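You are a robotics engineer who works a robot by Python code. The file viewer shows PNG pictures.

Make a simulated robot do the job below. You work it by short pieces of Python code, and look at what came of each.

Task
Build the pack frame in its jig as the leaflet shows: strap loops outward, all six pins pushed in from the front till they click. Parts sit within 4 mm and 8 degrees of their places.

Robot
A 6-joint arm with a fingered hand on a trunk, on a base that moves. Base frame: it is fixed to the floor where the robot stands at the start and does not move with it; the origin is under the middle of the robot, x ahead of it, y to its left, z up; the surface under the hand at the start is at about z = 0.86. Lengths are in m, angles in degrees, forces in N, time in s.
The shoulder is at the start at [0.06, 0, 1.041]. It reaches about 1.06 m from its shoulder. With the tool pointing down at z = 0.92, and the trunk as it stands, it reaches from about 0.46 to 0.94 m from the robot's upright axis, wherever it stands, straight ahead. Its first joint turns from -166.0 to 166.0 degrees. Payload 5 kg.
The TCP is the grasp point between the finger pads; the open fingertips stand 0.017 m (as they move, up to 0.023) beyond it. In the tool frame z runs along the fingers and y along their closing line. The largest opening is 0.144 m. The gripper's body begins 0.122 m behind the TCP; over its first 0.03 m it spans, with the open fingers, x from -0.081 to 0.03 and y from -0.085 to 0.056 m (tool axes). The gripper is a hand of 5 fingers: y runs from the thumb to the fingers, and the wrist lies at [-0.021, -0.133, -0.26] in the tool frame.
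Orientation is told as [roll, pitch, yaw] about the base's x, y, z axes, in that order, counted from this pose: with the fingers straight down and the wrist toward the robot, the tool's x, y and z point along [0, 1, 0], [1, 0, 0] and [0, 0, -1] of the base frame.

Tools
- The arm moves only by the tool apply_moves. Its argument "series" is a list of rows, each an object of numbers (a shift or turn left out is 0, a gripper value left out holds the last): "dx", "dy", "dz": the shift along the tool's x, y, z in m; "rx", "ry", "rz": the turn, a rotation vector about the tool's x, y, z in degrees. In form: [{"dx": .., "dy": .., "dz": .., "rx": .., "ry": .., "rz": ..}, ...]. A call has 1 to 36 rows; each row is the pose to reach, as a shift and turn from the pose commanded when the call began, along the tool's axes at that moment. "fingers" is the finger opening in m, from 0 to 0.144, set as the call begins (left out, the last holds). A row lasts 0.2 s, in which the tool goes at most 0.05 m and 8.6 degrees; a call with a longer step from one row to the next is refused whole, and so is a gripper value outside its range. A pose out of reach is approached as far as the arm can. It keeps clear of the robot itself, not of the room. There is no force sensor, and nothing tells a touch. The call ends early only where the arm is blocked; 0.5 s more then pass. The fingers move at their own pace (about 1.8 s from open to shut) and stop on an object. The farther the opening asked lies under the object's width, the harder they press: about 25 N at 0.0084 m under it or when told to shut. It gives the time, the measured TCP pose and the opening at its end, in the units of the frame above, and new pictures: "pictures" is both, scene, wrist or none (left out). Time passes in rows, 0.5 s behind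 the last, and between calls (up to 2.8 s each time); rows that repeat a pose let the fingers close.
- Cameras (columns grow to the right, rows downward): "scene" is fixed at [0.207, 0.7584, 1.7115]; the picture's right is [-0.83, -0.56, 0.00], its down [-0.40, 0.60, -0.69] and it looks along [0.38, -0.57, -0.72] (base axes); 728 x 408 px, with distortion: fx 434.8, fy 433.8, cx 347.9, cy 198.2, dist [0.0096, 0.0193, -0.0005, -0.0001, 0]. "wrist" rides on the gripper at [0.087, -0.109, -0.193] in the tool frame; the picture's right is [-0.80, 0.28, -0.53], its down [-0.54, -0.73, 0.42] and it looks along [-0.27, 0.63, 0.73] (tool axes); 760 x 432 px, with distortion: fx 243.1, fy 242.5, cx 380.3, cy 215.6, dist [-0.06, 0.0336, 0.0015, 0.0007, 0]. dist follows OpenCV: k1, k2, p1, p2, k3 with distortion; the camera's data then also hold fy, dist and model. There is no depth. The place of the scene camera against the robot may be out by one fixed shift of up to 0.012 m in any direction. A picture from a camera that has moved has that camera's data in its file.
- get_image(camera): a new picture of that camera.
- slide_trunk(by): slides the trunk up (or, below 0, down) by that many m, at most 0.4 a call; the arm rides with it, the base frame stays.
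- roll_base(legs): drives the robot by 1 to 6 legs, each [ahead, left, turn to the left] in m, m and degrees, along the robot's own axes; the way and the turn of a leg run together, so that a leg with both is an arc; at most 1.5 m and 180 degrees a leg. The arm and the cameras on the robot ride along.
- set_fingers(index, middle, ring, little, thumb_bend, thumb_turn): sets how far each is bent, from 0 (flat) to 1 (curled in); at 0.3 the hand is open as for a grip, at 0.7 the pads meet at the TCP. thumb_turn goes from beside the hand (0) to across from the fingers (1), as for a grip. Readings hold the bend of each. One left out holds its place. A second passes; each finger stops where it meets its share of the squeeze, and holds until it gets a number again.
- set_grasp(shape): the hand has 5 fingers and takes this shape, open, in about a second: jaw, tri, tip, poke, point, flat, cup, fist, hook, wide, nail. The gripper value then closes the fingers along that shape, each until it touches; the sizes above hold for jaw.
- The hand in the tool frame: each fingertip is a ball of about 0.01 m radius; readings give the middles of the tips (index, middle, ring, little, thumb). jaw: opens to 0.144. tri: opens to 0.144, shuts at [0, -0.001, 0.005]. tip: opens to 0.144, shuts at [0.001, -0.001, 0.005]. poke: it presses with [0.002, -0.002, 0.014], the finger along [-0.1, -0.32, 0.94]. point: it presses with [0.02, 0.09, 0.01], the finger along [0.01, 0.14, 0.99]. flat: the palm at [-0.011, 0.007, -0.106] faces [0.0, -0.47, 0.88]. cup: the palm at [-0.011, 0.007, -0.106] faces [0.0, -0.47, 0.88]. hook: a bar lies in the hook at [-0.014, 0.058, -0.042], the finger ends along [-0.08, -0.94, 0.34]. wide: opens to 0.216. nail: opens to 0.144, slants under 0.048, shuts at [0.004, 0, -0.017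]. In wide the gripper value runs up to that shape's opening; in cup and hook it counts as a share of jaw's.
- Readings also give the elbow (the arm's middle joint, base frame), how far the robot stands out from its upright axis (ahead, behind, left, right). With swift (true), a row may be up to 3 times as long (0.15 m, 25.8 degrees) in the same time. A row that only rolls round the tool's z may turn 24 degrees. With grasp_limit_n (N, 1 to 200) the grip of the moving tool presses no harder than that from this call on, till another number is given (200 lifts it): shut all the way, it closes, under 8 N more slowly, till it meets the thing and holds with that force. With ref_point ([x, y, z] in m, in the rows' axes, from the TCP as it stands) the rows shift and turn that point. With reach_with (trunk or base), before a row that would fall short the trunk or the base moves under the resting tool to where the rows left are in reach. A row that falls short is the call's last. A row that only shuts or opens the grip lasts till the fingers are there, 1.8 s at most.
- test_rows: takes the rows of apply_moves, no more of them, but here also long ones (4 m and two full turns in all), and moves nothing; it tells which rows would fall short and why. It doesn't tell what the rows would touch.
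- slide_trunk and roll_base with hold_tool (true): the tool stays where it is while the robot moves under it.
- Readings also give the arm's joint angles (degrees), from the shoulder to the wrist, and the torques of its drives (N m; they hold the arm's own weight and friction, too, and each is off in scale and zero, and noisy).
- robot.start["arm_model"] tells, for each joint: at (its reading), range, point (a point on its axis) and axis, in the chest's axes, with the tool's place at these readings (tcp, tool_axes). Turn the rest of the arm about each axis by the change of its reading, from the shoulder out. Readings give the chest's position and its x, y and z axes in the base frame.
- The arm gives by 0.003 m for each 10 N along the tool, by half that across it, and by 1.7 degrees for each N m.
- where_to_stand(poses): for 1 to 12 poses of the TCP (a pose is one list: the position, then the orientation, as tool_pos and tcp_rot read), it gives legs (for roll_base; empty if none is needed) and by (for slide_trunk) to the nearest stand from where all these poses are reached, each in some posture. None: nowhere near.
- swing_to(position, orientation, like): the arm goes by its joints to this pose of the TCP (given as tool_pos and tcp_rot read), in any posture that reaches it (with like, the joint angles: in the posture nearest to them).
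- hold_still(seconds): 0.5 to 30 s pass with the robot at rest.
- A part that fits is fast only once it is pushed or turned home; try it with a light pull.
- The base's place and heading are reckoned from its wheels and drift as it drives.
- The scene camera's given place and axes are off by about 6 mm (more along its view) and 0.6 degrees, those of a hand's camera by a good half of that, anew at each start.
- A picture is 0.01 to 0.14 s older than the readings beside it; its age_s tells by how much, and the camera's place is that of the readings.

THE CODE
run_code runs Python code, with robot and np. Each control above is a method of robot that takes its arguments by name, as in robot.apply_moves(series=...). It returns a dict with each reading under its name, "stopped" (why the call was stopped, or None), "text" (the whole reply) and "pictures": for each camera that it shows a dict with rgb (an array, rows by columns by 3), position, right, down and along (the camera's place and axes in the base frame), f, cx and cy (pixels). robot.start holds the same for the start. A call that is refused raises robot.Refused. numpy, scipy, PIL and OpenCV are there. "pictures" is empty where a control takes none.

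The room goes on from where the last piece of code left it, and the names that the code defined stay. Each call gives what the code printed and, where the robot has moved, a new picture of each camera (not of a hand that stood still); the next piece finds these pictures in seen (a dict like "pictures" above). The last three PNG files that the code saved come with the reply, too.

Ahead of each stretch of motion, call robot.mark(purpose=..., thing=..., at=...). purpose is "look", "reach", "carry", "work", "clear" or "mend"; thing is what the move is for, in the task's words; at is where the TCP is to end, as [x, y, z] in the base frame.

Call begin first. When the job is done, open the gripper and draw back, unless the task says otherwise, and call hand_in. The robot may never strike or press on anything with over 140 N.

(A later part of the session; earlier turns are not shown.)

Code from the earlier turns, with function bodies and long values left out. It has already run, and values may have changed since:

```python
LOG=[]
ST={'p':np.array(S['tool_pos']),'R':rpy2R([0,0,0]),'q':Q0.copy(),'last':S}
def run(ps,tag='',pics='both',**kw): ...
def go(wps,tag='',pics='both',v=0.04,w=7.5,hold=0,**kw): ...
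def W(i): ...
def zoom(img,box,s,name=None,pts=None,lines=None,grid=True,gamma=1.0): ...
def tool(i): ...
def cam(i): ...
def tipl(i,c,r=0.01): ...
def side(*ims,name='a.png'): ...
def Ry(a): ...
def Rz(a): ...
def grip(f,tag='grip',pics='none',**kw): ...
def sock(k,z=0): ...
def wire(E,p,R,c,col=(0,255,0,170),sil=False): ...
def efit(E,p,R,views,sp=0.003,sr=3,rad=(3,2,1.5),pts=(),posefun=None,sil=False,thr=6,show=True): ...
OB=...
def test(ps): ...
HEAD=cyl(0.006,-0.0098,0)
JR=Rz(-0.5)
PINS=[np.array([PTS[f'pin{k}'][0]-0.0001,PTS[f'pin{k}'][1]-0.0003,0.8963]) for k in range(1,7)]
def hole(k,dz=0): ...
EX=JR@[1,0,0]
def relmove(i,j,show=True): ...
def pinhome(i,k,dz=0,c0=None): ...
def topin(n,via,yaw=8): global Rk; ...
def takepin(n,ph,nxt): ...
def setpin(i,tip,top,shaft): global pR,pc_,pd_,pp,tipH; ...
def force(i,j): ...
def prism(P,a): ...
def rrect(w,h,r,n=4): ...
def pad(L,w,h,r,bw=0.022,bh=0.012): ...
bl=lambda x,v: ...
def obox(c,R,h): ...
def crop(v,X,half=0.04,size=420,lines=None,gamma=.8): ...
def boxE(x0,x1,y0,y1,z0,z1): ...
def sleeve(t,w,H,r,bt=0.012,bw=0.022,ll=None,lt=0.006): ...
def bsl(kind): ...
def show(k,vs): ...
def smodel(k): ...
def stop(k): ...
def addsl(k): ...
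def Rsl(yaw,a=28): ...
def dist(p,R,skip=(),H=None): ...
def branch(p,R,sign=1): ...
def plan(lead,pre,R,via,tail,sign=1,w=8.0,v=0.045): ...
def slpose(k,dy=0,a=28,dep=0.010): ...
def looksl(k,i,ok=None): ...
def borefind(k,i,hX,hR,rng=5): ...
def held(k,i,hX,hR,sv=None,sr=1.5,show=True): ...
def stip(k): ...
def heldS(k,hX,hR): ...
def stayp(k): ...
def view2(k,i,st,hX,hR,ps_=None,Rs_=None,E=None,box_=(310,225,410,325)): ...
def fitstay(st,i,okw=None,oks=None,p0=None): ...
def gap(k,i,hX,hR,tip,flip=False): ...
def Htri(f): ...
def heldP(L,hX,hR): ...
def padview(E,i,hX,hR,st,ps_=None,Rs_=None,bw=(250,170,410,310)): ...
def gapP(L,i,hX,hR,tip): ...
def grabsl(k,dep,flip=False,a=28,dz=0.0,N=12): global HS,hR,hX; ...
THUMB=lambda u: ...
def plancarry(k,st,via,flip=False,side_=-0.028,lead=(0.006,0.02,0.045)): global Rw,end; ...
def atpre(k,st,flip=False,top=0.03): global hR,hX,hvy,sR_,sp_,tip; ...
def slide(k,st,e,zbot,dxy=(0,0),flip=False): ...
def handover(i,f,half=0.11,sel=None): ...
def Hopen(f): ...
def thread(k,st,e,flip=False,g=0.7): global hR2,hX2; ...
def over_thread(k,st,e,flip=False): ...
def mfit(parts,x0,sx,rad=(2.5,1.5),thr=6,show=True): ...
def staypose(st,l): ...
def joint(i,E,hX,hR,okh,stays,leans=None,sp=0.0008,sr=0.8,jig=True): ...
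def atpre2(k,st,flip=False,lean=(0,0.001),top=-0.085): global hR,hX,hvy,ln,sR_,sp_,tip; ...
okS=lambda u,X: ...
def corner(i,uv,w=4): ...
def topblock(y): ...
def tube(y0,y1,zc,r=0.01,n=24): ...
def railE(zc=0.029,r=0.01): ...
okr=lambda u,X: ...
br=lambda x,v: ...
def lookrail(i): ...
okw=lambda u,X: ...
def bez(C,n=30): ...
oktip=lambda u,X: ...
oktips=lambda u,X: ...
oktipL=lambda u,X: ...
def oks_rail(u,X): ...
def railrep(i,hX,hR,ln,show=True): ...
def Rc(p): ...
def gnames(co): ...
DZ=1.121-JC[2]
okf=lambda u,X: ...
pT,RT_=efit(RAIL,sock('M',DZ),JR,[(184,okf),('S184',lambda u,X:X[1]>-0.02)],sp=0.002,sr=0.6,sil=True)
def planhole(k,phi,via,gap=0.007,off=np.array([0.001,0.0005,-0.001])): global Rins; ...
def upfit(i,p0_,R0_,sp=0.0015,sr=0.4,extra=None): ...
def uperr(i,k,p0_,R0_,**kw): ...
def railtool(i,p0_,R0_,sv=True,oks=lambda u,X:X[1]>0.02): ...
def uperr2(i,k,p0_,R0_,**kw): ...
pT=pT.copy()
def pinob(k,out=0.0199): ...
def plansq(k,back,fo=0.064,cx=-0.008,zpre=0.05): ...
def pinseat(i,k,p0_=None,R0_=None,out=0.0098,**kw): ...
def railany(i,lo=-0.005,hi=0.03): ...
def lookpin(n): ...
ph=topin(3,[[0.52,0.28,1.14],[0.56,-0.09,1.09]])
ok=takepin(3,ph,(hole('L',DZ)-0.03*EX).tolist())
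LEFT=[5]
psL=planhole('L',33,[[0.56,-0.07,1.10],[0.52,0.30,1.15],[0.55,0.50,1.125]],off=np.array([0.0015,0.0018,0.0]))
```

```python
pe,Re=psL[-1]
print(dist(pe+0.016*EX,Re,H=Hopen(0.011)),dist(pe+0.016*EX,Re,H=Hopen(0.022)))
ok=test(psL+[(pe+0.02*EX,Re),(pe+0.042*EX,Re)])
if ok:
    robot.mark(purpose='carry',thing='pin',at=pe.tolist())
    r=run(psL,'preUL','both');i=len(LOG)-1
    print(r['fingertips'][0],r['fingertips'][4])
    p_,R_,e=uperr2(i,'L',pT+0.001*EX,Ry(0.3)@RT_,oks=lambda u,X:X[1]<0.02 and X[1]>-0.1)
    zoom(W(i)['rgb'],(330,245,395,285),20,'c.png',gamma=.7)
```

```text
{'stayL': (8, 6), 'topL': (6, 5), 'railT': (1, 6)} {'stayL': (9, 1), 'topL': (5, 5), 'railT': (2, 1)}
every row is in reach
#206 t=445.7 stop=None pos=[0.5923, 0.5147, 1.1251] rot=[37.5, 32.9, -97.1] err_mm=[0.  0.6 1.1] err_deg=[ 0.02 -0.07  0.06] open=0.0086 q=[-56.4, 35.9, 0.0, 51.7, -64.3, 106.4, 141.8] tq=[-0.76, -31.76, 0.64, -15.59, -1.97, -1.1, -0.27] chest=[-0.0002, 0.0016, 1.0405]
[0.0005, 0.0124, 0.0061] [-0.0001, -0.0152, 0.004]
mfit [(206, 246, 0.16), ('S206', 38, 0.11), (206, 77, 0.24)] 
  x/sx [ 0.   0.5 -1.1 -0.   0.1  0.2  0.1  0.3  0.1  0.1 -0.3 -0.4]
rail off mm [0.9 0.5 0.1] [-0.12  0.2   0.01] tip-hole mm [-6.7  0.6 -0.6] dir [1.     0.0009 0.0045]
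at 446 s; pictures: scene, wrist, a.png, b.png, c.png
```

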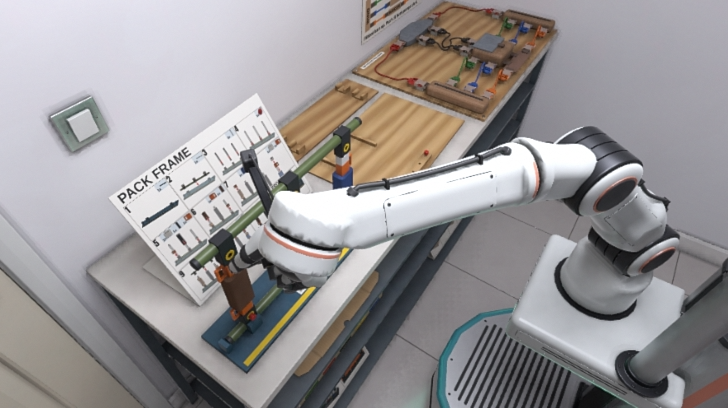

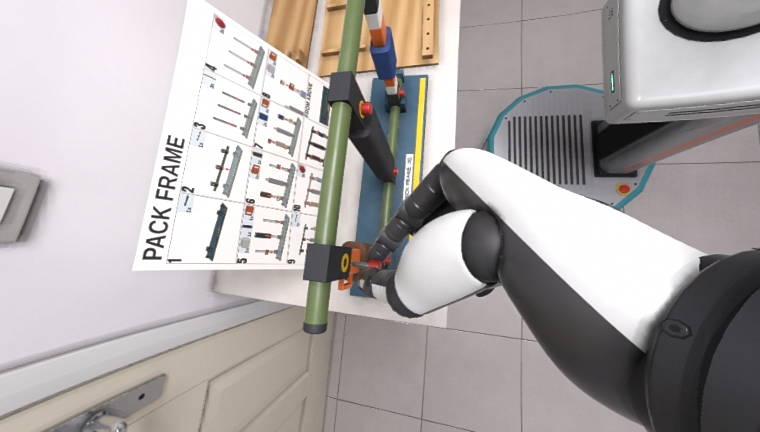

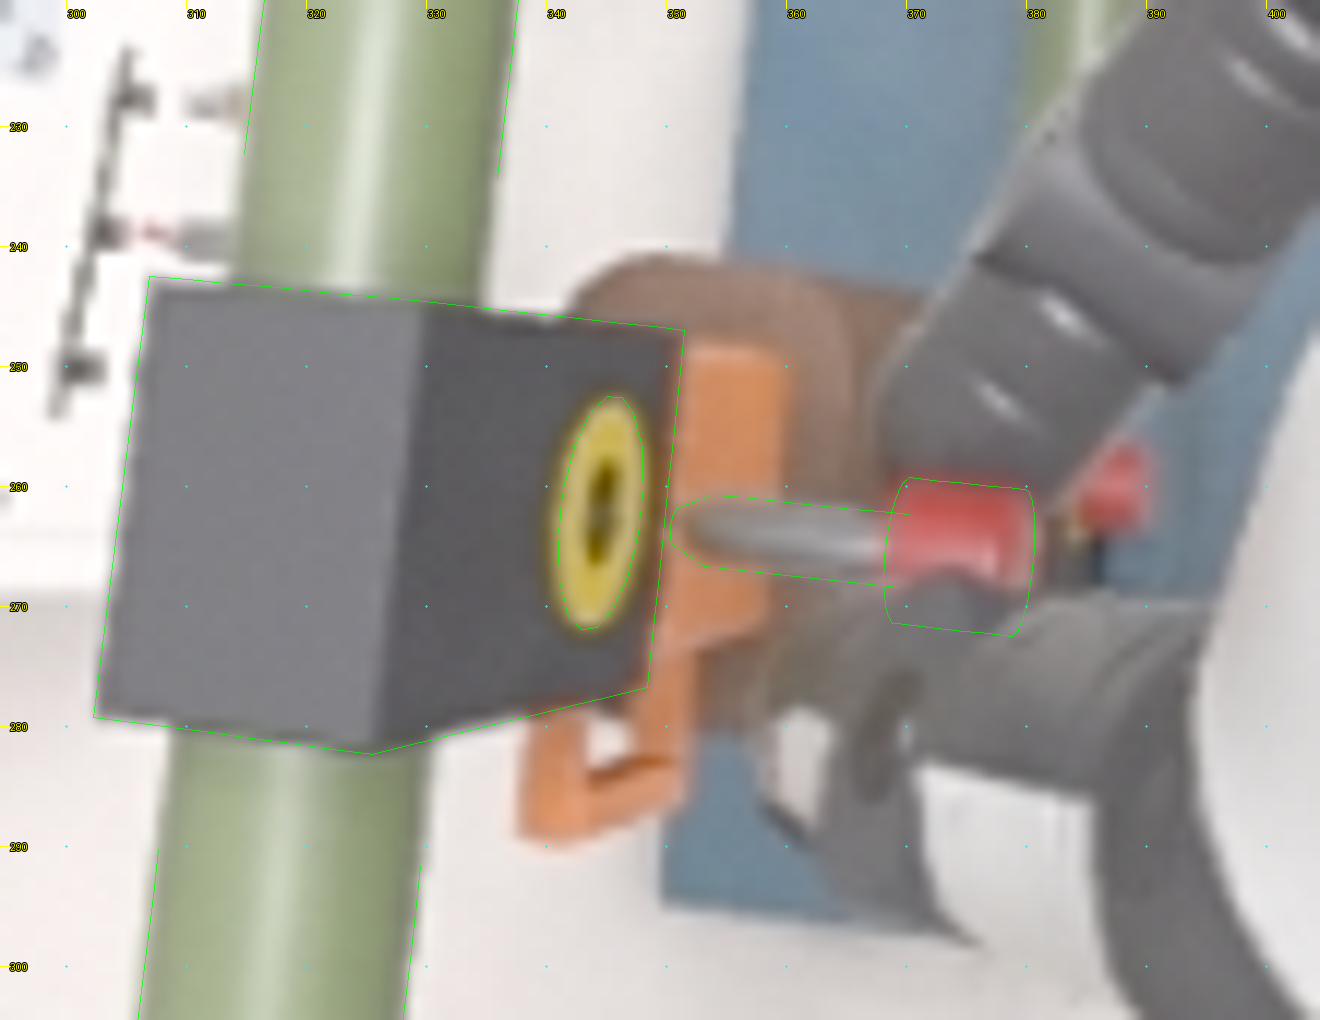

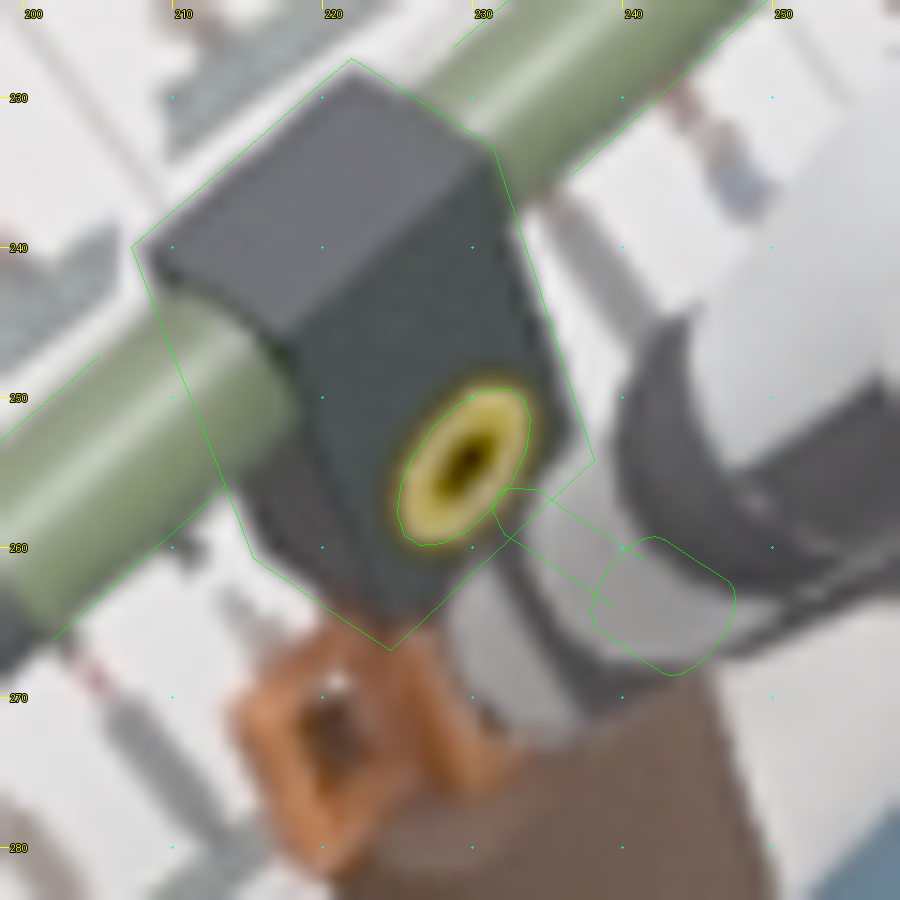

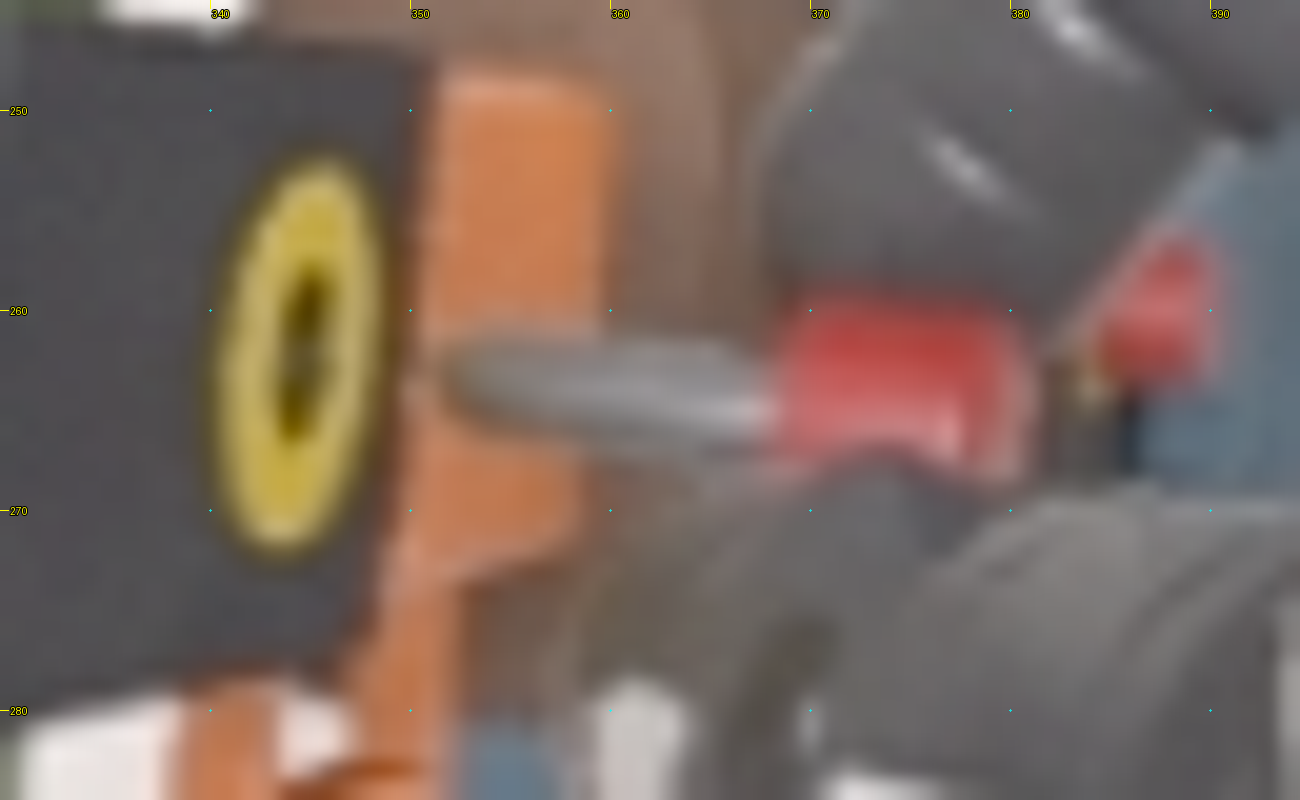

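```python
d1=JR@np.array([0.005,-0.0008,0.0008]);d=JR@np.array([0.0115,-0.0010,0.0008])
robot.mark(purpose='work',thing='pin',at=(ST['p']+d).tolist())
r=go([(ST['p']+d1,None,0.005),(ST['p']+d,None,0.003)],'mouthUL','both');i=len(LOG)-1
print(force(i,206))
oksL=lambda u,X:X[1]<0.02 and X[1]>-0.1
p_,R_,e=uperr2(i,'L',*railany(i),oks=oksL)
```

```text
#207 t=447.1 stop=None pos=[0.6024, 0.5117, 1.1254] rot=[37.5, 32.8, -97.2] err_mm=[-1.4 -1.3  0.6] err_deg=[-0.08 -0.06 -0.04] open=0.0086 q=[-55.6, 37.1, 0.0, 49.6, -64.4, 106.9, 140.3] tq=[-0.36, -31.83, 0.07, -15.22, -1.89, -1.23, -0.21] chest=[-0.0001, 0.0016, 1.0405]
(array([ 0.6667,  0.3086, -0.5921]), array([-0.23,  0.56,  0.57, -0.19, -0.07,  0.04, -0.07]))
mfit [(207, 237, 0.15), ('S207', 33, 0.08), (207, 70, 0.2)] 
  x/sx [-0.2  0.6 -1.2  0.   0.1  0.6 -0.6 -0.   0.1  0.2 -0.4 -1. ]
rail off mm [2.6 0.3 0.1] [-0.12  0.82 -0.09] tip-hole mm [ 1.7 -1.   0.2] dir [0.9999 0.0035 0.0141]
at 447 s; pictures: scene, wrist, a.png, b.png
```

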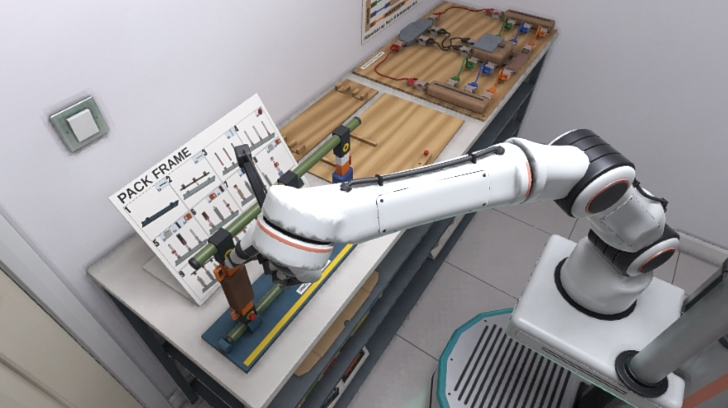

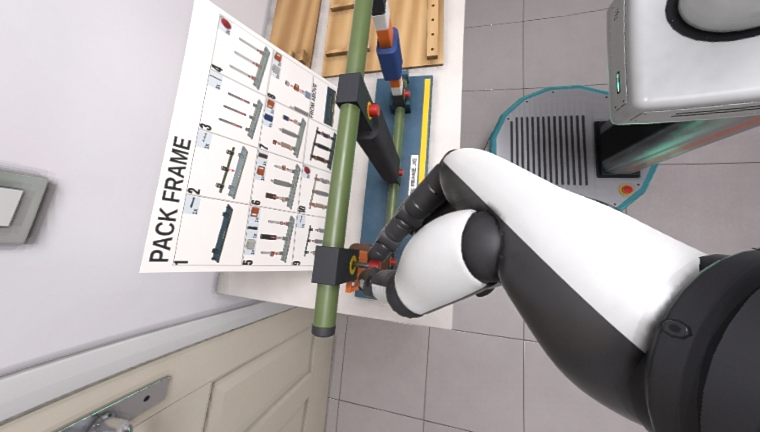

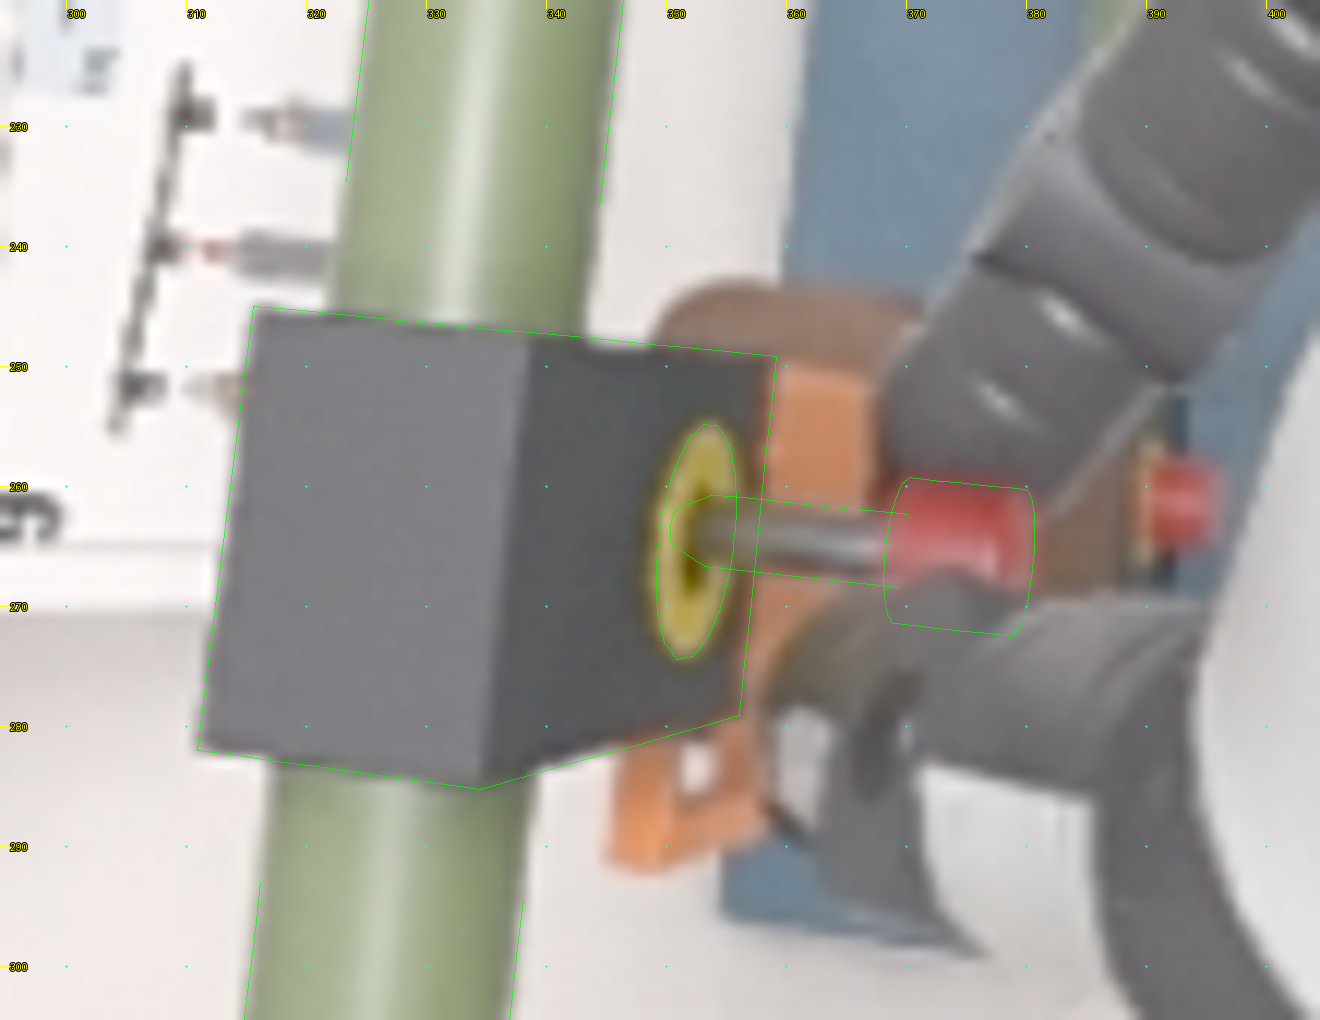

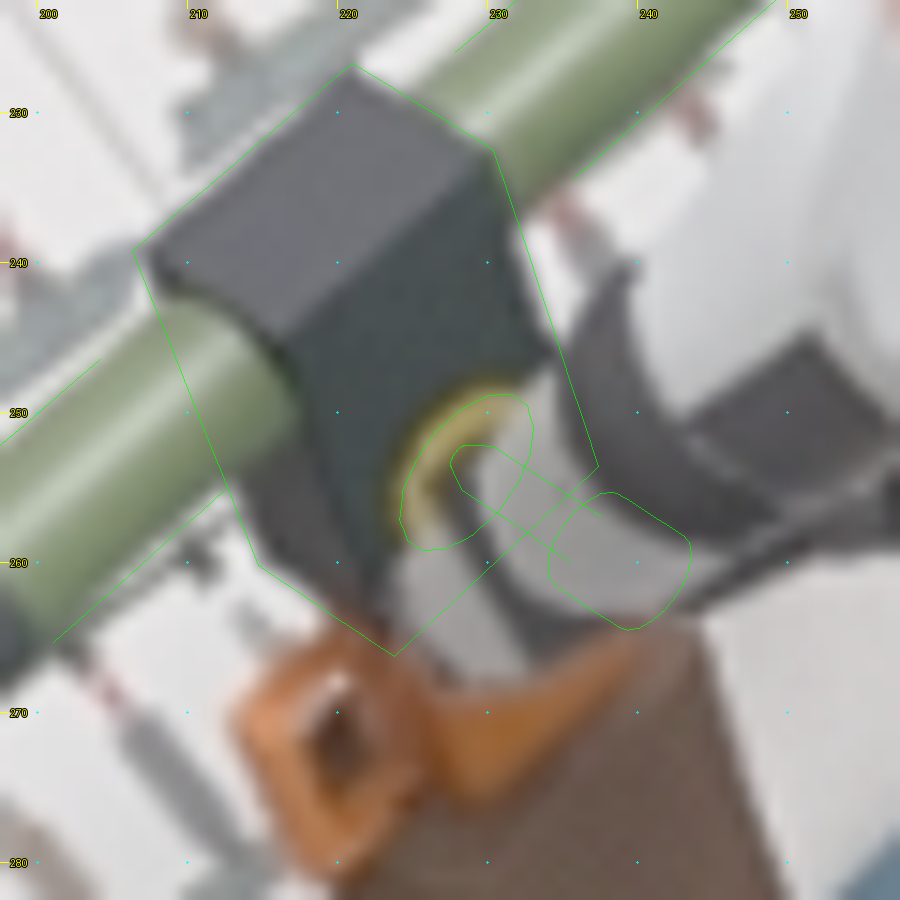

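```python
d1=JR@np.array([0.002,0.0009,0.0004]);d=JR@np.array([0.019,0.0009,0.0010])
robot.mark(purpose='work',thing='pin',at=(ST['p']+d).tolist())
r=go([(ST['p']+d1,None,0.002),(ST['p']+d,None,0.003)],'inUL','both');i=len(LOG)-1
print(force(i,206),r['fingertips'][0],r['fingertips'][4])
p_,R_,e=uperr2(i,'L',*railany(i),oks=oksL)
```

```text
#208 t=449.0 stop=None pos=[0.62, 0.5128, 1.1265] rot=[37.5, 32.9, -97.0] err_mm=[-2.8 -0.9  0.7] err_deg=[ 0.02 -0.07  0.16] open=0.0086 q=[-54.3, 40.1, 0.0, 44.6, -65.0, 108.5, 137.5] tq=[0.7, -32.18, 0.84, -15.52, -2.32, -1.71, -0.15] chest=[-0.0003, 0.0016, 1.0405]
(array([ 2.8863,  0.5124, -0.1674]), array([-0.27,  0.73, -0.2 , -0.32, -0.09,  0.05, -0.07])) [0.0005, 0.0124, 0.0061] [-0.0001, -0.0152, 0.004]
mfit [(208, 223, 0.21), ('S208', 33, 0.22), (208, 62, 0.17)] 
  x/sx [-1.5  0.3 -1.3 -0.4  1.   1.3 -0.7 -0.   0.1  0.5 -0.1 -3.3]
rail off mm [12.9  0.3  0.1] [-0.13  3.48 -0.49] tip-hole mm [ 6.8 -0.2  1. ] dir [0.9982 0.0138 0.0589]
at 449 s; pictures: scene, wrist, a.png, b.png
```

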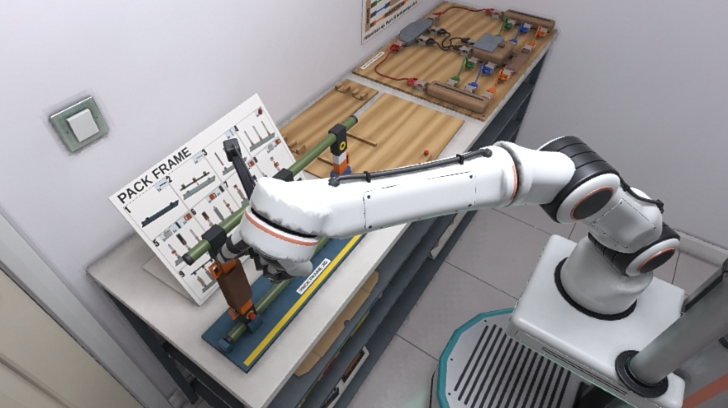

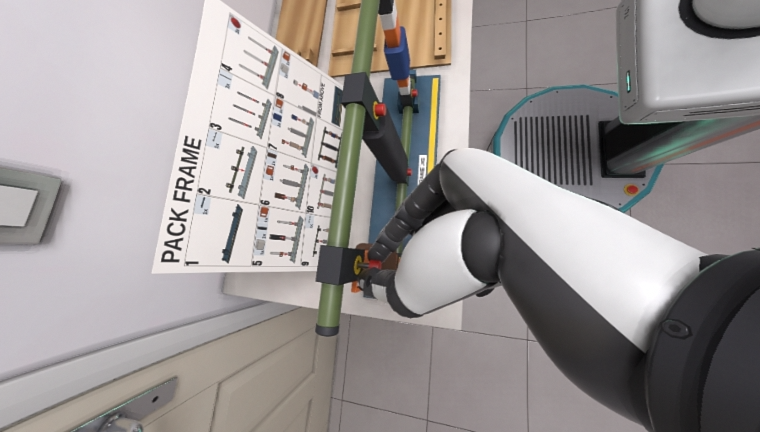

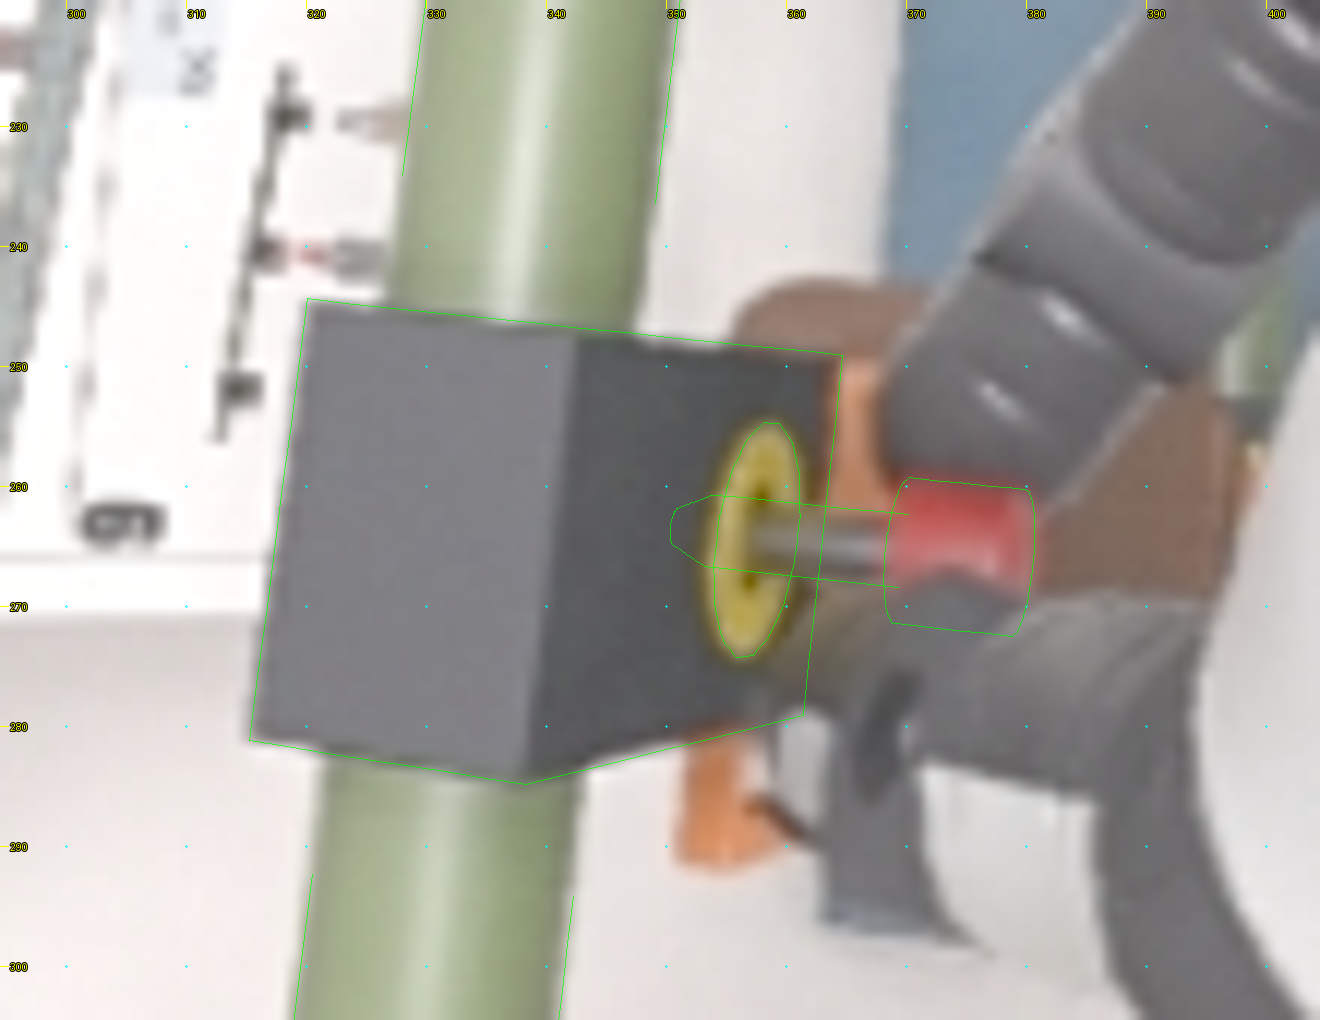

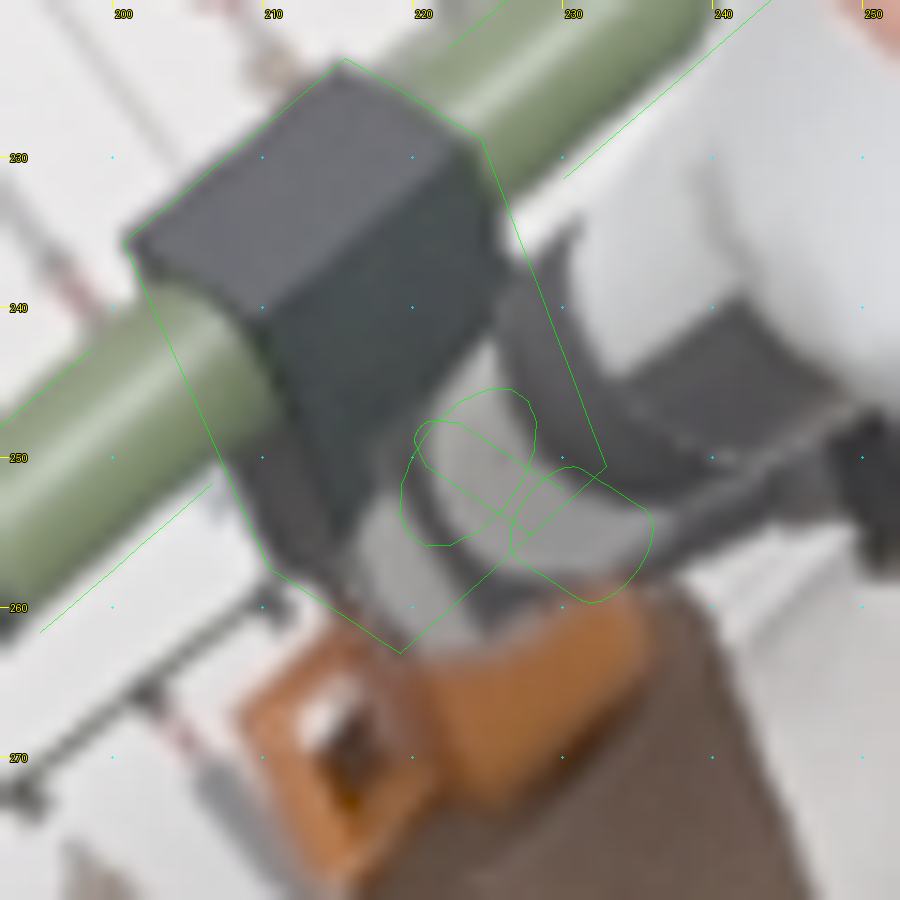

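```python
d=JR@np.array([0.0035,0.0002,-0.0002])
robot.mark(purpose='work',thing='pin',at=(ST['p']+d).tolist())
r=go([(ST['p']+d,None,0.002)],'inUL2','both');i=len(LOG)-1
print(force(i,206),r['fingertips'][0],r['fingertips'][4])
p0_,R0_=railany(i)
p_,R_,e=uperr2(i,'L',p0_,Rz(-0.6)@R0_,oks=oksL)
```

```text
#209 t=449.7 stop=None pos=[0.6228, 0.5126, 1.1266] rot=[37.5, 33.0, -97.2] err_mm=[-3.5 -1.3  1. ] err_deg=[ 0.12 -0.08 -0.04] open=0.0086 q=[-54.2, 40.7, 0.0, 43.6, -65.2, 108.9, 136.9] tq=[2.09, -32.26, 0.84, -16.61, -2.57, -1.95, -0.2] chest=[-0.0003, 0.0016, 1.0404]
(array([ 4.4159,  0.1645, -0.0113]), array([-0.69,  0.75, -0.2 ,  0.6 , -0.2 ,  0.04,  0.04])) [0.0005, 0.0124, 0.0061] [-0.0001, -0.0152, 0.004]
mfit [(209, 221, 0.2), ('S209', 35, 0.18), (209, 61, 0.14)] 
  x/sx [-1.1  0.6 -0.8 -0.5  0.7  1.  -0.3 -0.  -0.   0.3 -0.1 -2.3]
rail off mm [13.7  0.3  0.1] [-0.13  3.49 -0.91] tip-hole mm [ 8.  -0.1  1.2] dir [0.9981 0.0183 0.0592]
at 450 s; pictures: scene, wrist, a.png, b.png
```

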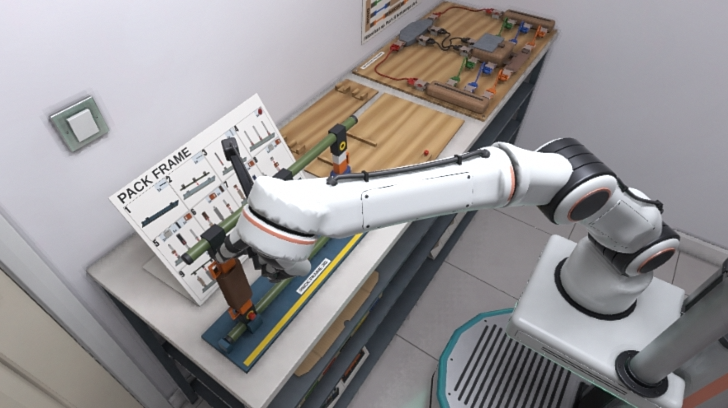

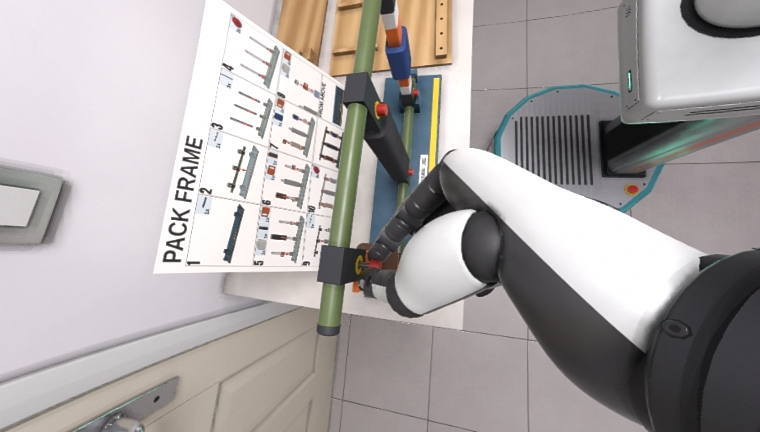

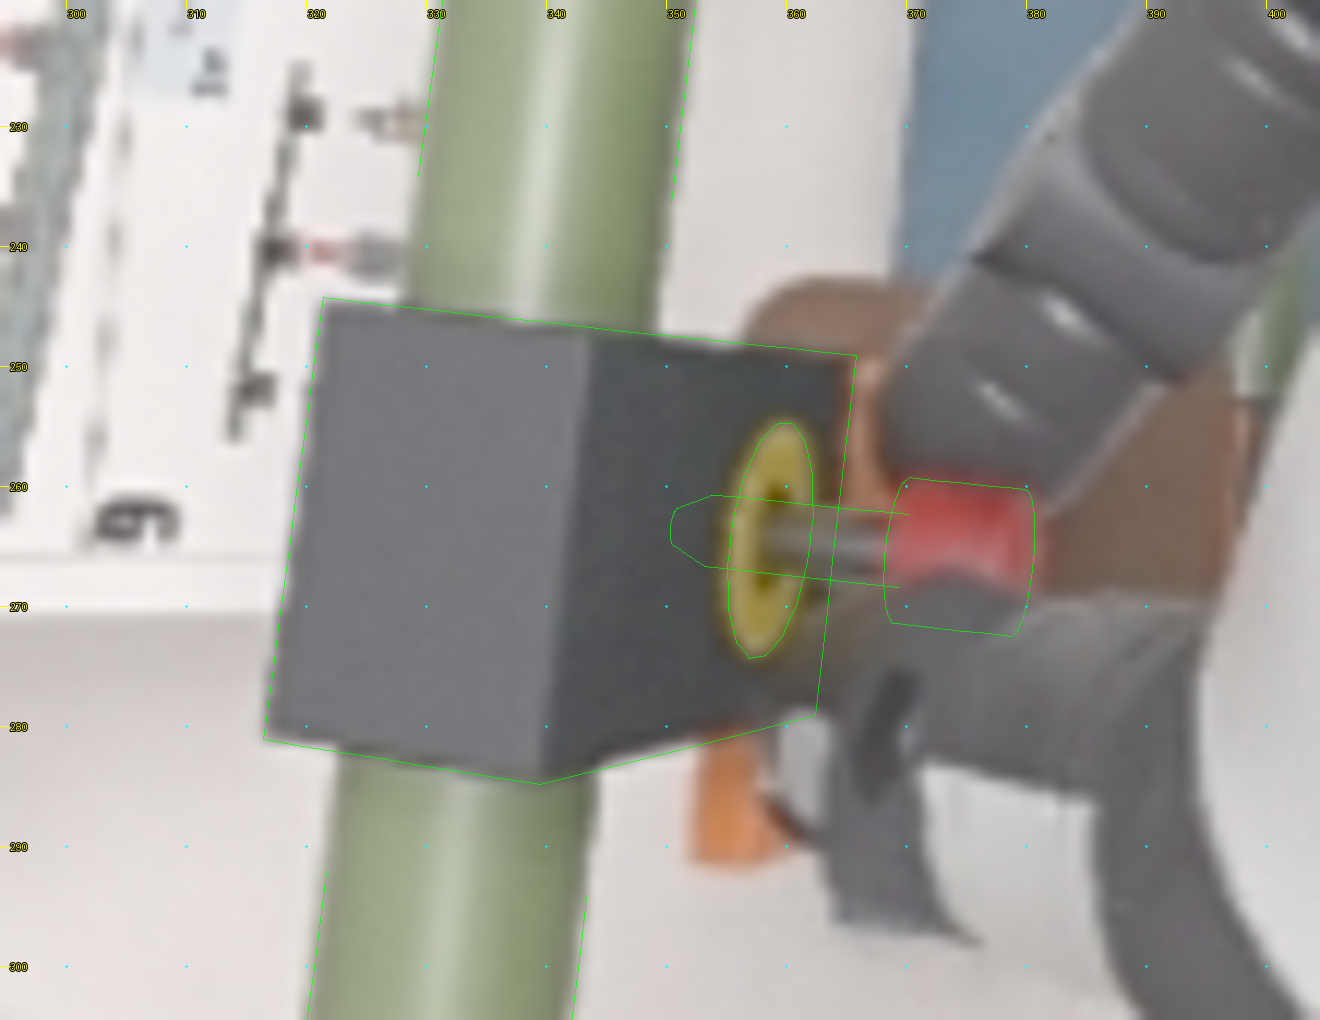

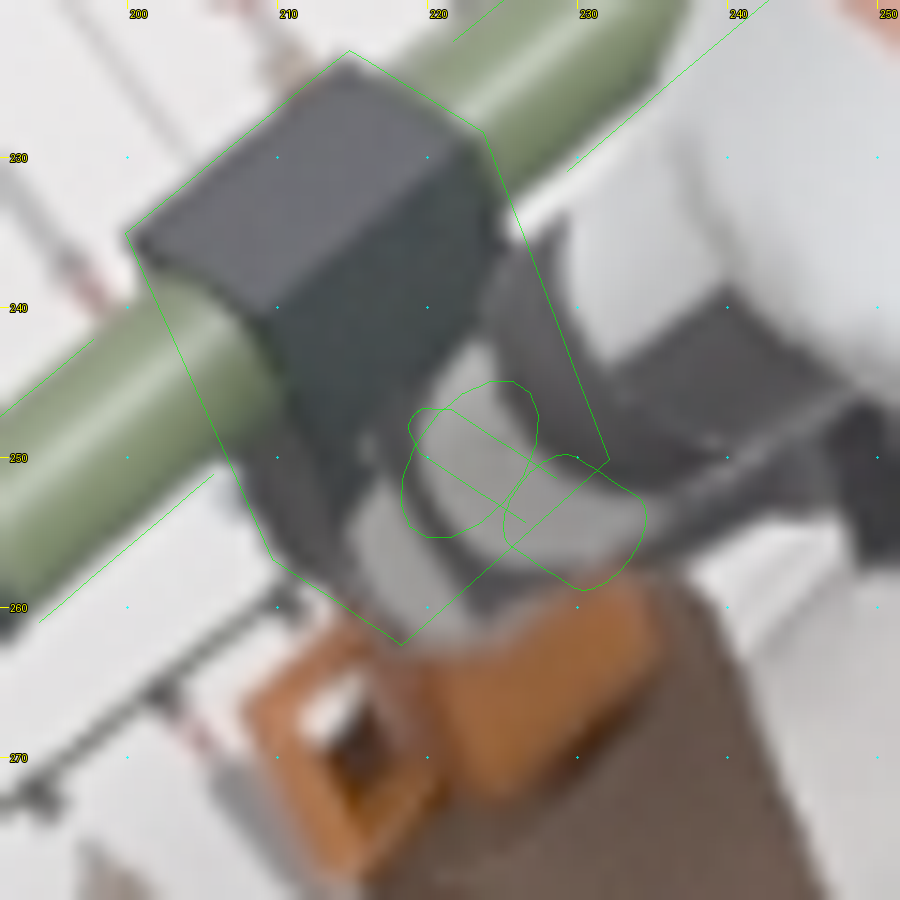

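```python
pin_in=ST['p'].copy();Rin=ST['R'].copy()
robot.mark(purpose='clear',thing='pin',at=(pin_in-0.041*EX).tolist())
r=run([(pin_in-0.003*EX,Rin)]*2+[(pin_in-d_*EX+[0,0,-0.001],Rin) for d_ in(0.007,0.012,0.018,0.026,0.035,0.041)],'behindUL','both',fingers=0.022);i=len(LOG)-1
print(r['fingertips'][0],r['fingertips'][4])
p_,R_,e=pinseat(i,'L',out=0.0216,oks=oksL)
```

```text
#210 t=451.6 stop=None pos=[0.5842, 0.5133, 1.1245] rot=[37.7, 32.9, -97.0] err_mm=[-1.1 -0.9 -0.1] err_deg=[-0.   -0.24  0.05] open=0.0227 q=[-57.1, 34.5, 0.0, 53.8, -64.2, 106.0, 142.9] tq=[0.08, -31.24, 0.57, -15.06, -1.85, -0.91, -0.34] chest=[-0.0002, 0.0016, 1.0405]
[0.0007, 0.0204, 0.0058] [0.0, -0.0212, 0.0036]
mfit [(210, 249, 0.15), ('S210', 44, 0.11), (210, 81, 0.21)] 
  x/sx [-0.4  0.5 -0.5 -0.4  0.3  0.2 -0.3  0.2 -0.2  0.2 -0.5 -0.8]
rail off mm [0.3 0.5 0. ] [-0.12  0.12 -0.06] tips mid - hole mm [-39.1  -0.3   0.5]
at 452 s; pictures: scene, wrist, a.png
```

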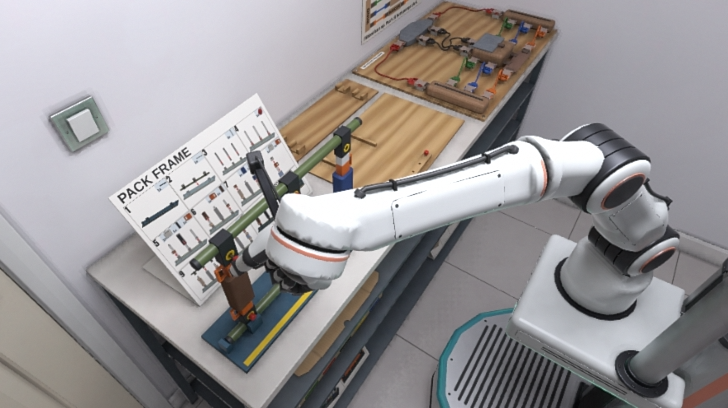

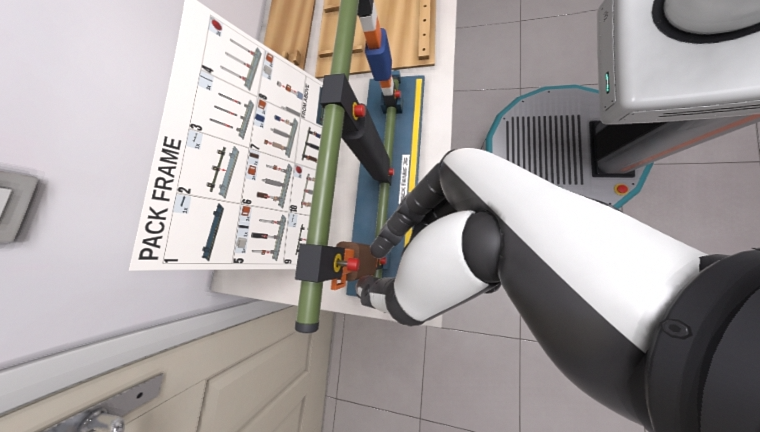

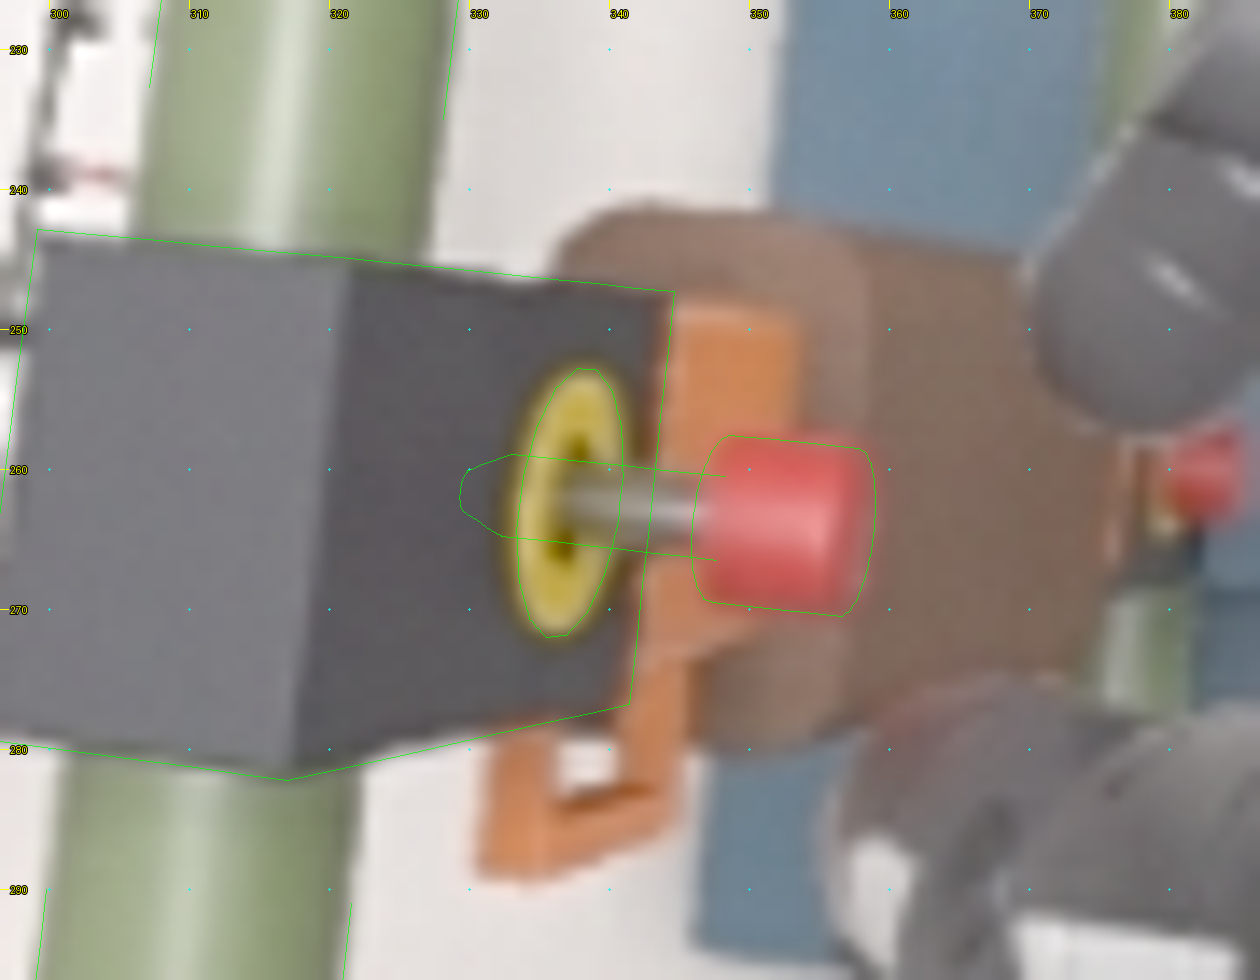

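```python
p0=ST['p'].copy();R0c=ST['R'].copy()
d=JR@np.array([0.043,-0.0006,0.0003])
robot.mark(purpose='work',thing='pin',at=(p0+d).tolist())
r=grip(0.0,'closeUL',grasp_limit_n=12)
r=go([(p0+d*0.5,None,0.007),(p0+d,None,0.004)],'pushUL','both');i=len(LOG)-1
print(force(i,206),r['fingertips'][0],r['fingertips'][4])
p0_,R0_=railany(i)
p_,R_,e=pinseat(i,'L',p0_-0.002*EX,Rz(-1.0)@R0_,oks=oksL)
side(crop('S197',sock('L'),0.05,600,gamma=.7),crop(f'S{i}',sock('L'),0.05,600,gamma=.7),name='b.png')
```

```text
#211 t=452.9 stop=None pos=[0.5842, 0.5132, 1.1243] rot=[37.6, 32.9, -97.1] err_mm=[-1.1 -1.  -0.3] err_deg=[ 0.01 -0.15  0.  ] open=0.0 q=[-57.1, 34.6, 0.0, 53.7, -64.2, 106.1, 142.8] tq=[-0.49, -30.68, 0.55, -15.88, -1.92, -1.03, -0.24] chest=[-0.0002, 0.0016, 1.0405]
   tips [0.0021, 0.0073, 0.007] [-0.0122, -0.006, -0.0668] [0.0005, -0.0105, 0.0042]
#212 t=455.5 stop=None pos=[0.6197, 0.5143, 1.1267] rot=[37.2, 32.9, -97.3] err_mm=[-8.6  1.1  1.8] err_deg=[0.05 0.18 0.02] open=0.0 q=[-54.2, 40.7, 0.0, 43.6, -65.0, 109.1, 136.8] tq=[6.56, -31.93, 0.46, -16.31, -4.41, -4.29, 0.18] chest=[-0.0009, 0.0016, 1.0406]
(array([15.8955,  2.2235, -0.3626]), array([-0.44,  1.4 ,  0.18, -0.84, -0.14,  0.1 , -0.11])) [0.0022, 0.0069, 0.0061] [-0.0016, -0.0089, 0.0042]
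mfit [(212, 229, 0.17), ('S212', 33, 0.18), (212, 63, 0.15)] 
  x/sx [ 0.4 -0.9 -0.4  0.4  0.5 -0.3  0.8  1.2  0.2 -0.1 -0.   0.6]
rail off mm [15.2  1.1  0.2] [-0.16  3.84 -0.82] tips mid - hole mm [-19.   -0.1   0.3]
at 456 s; pictures: scene, wrist, a.png, b.png
```

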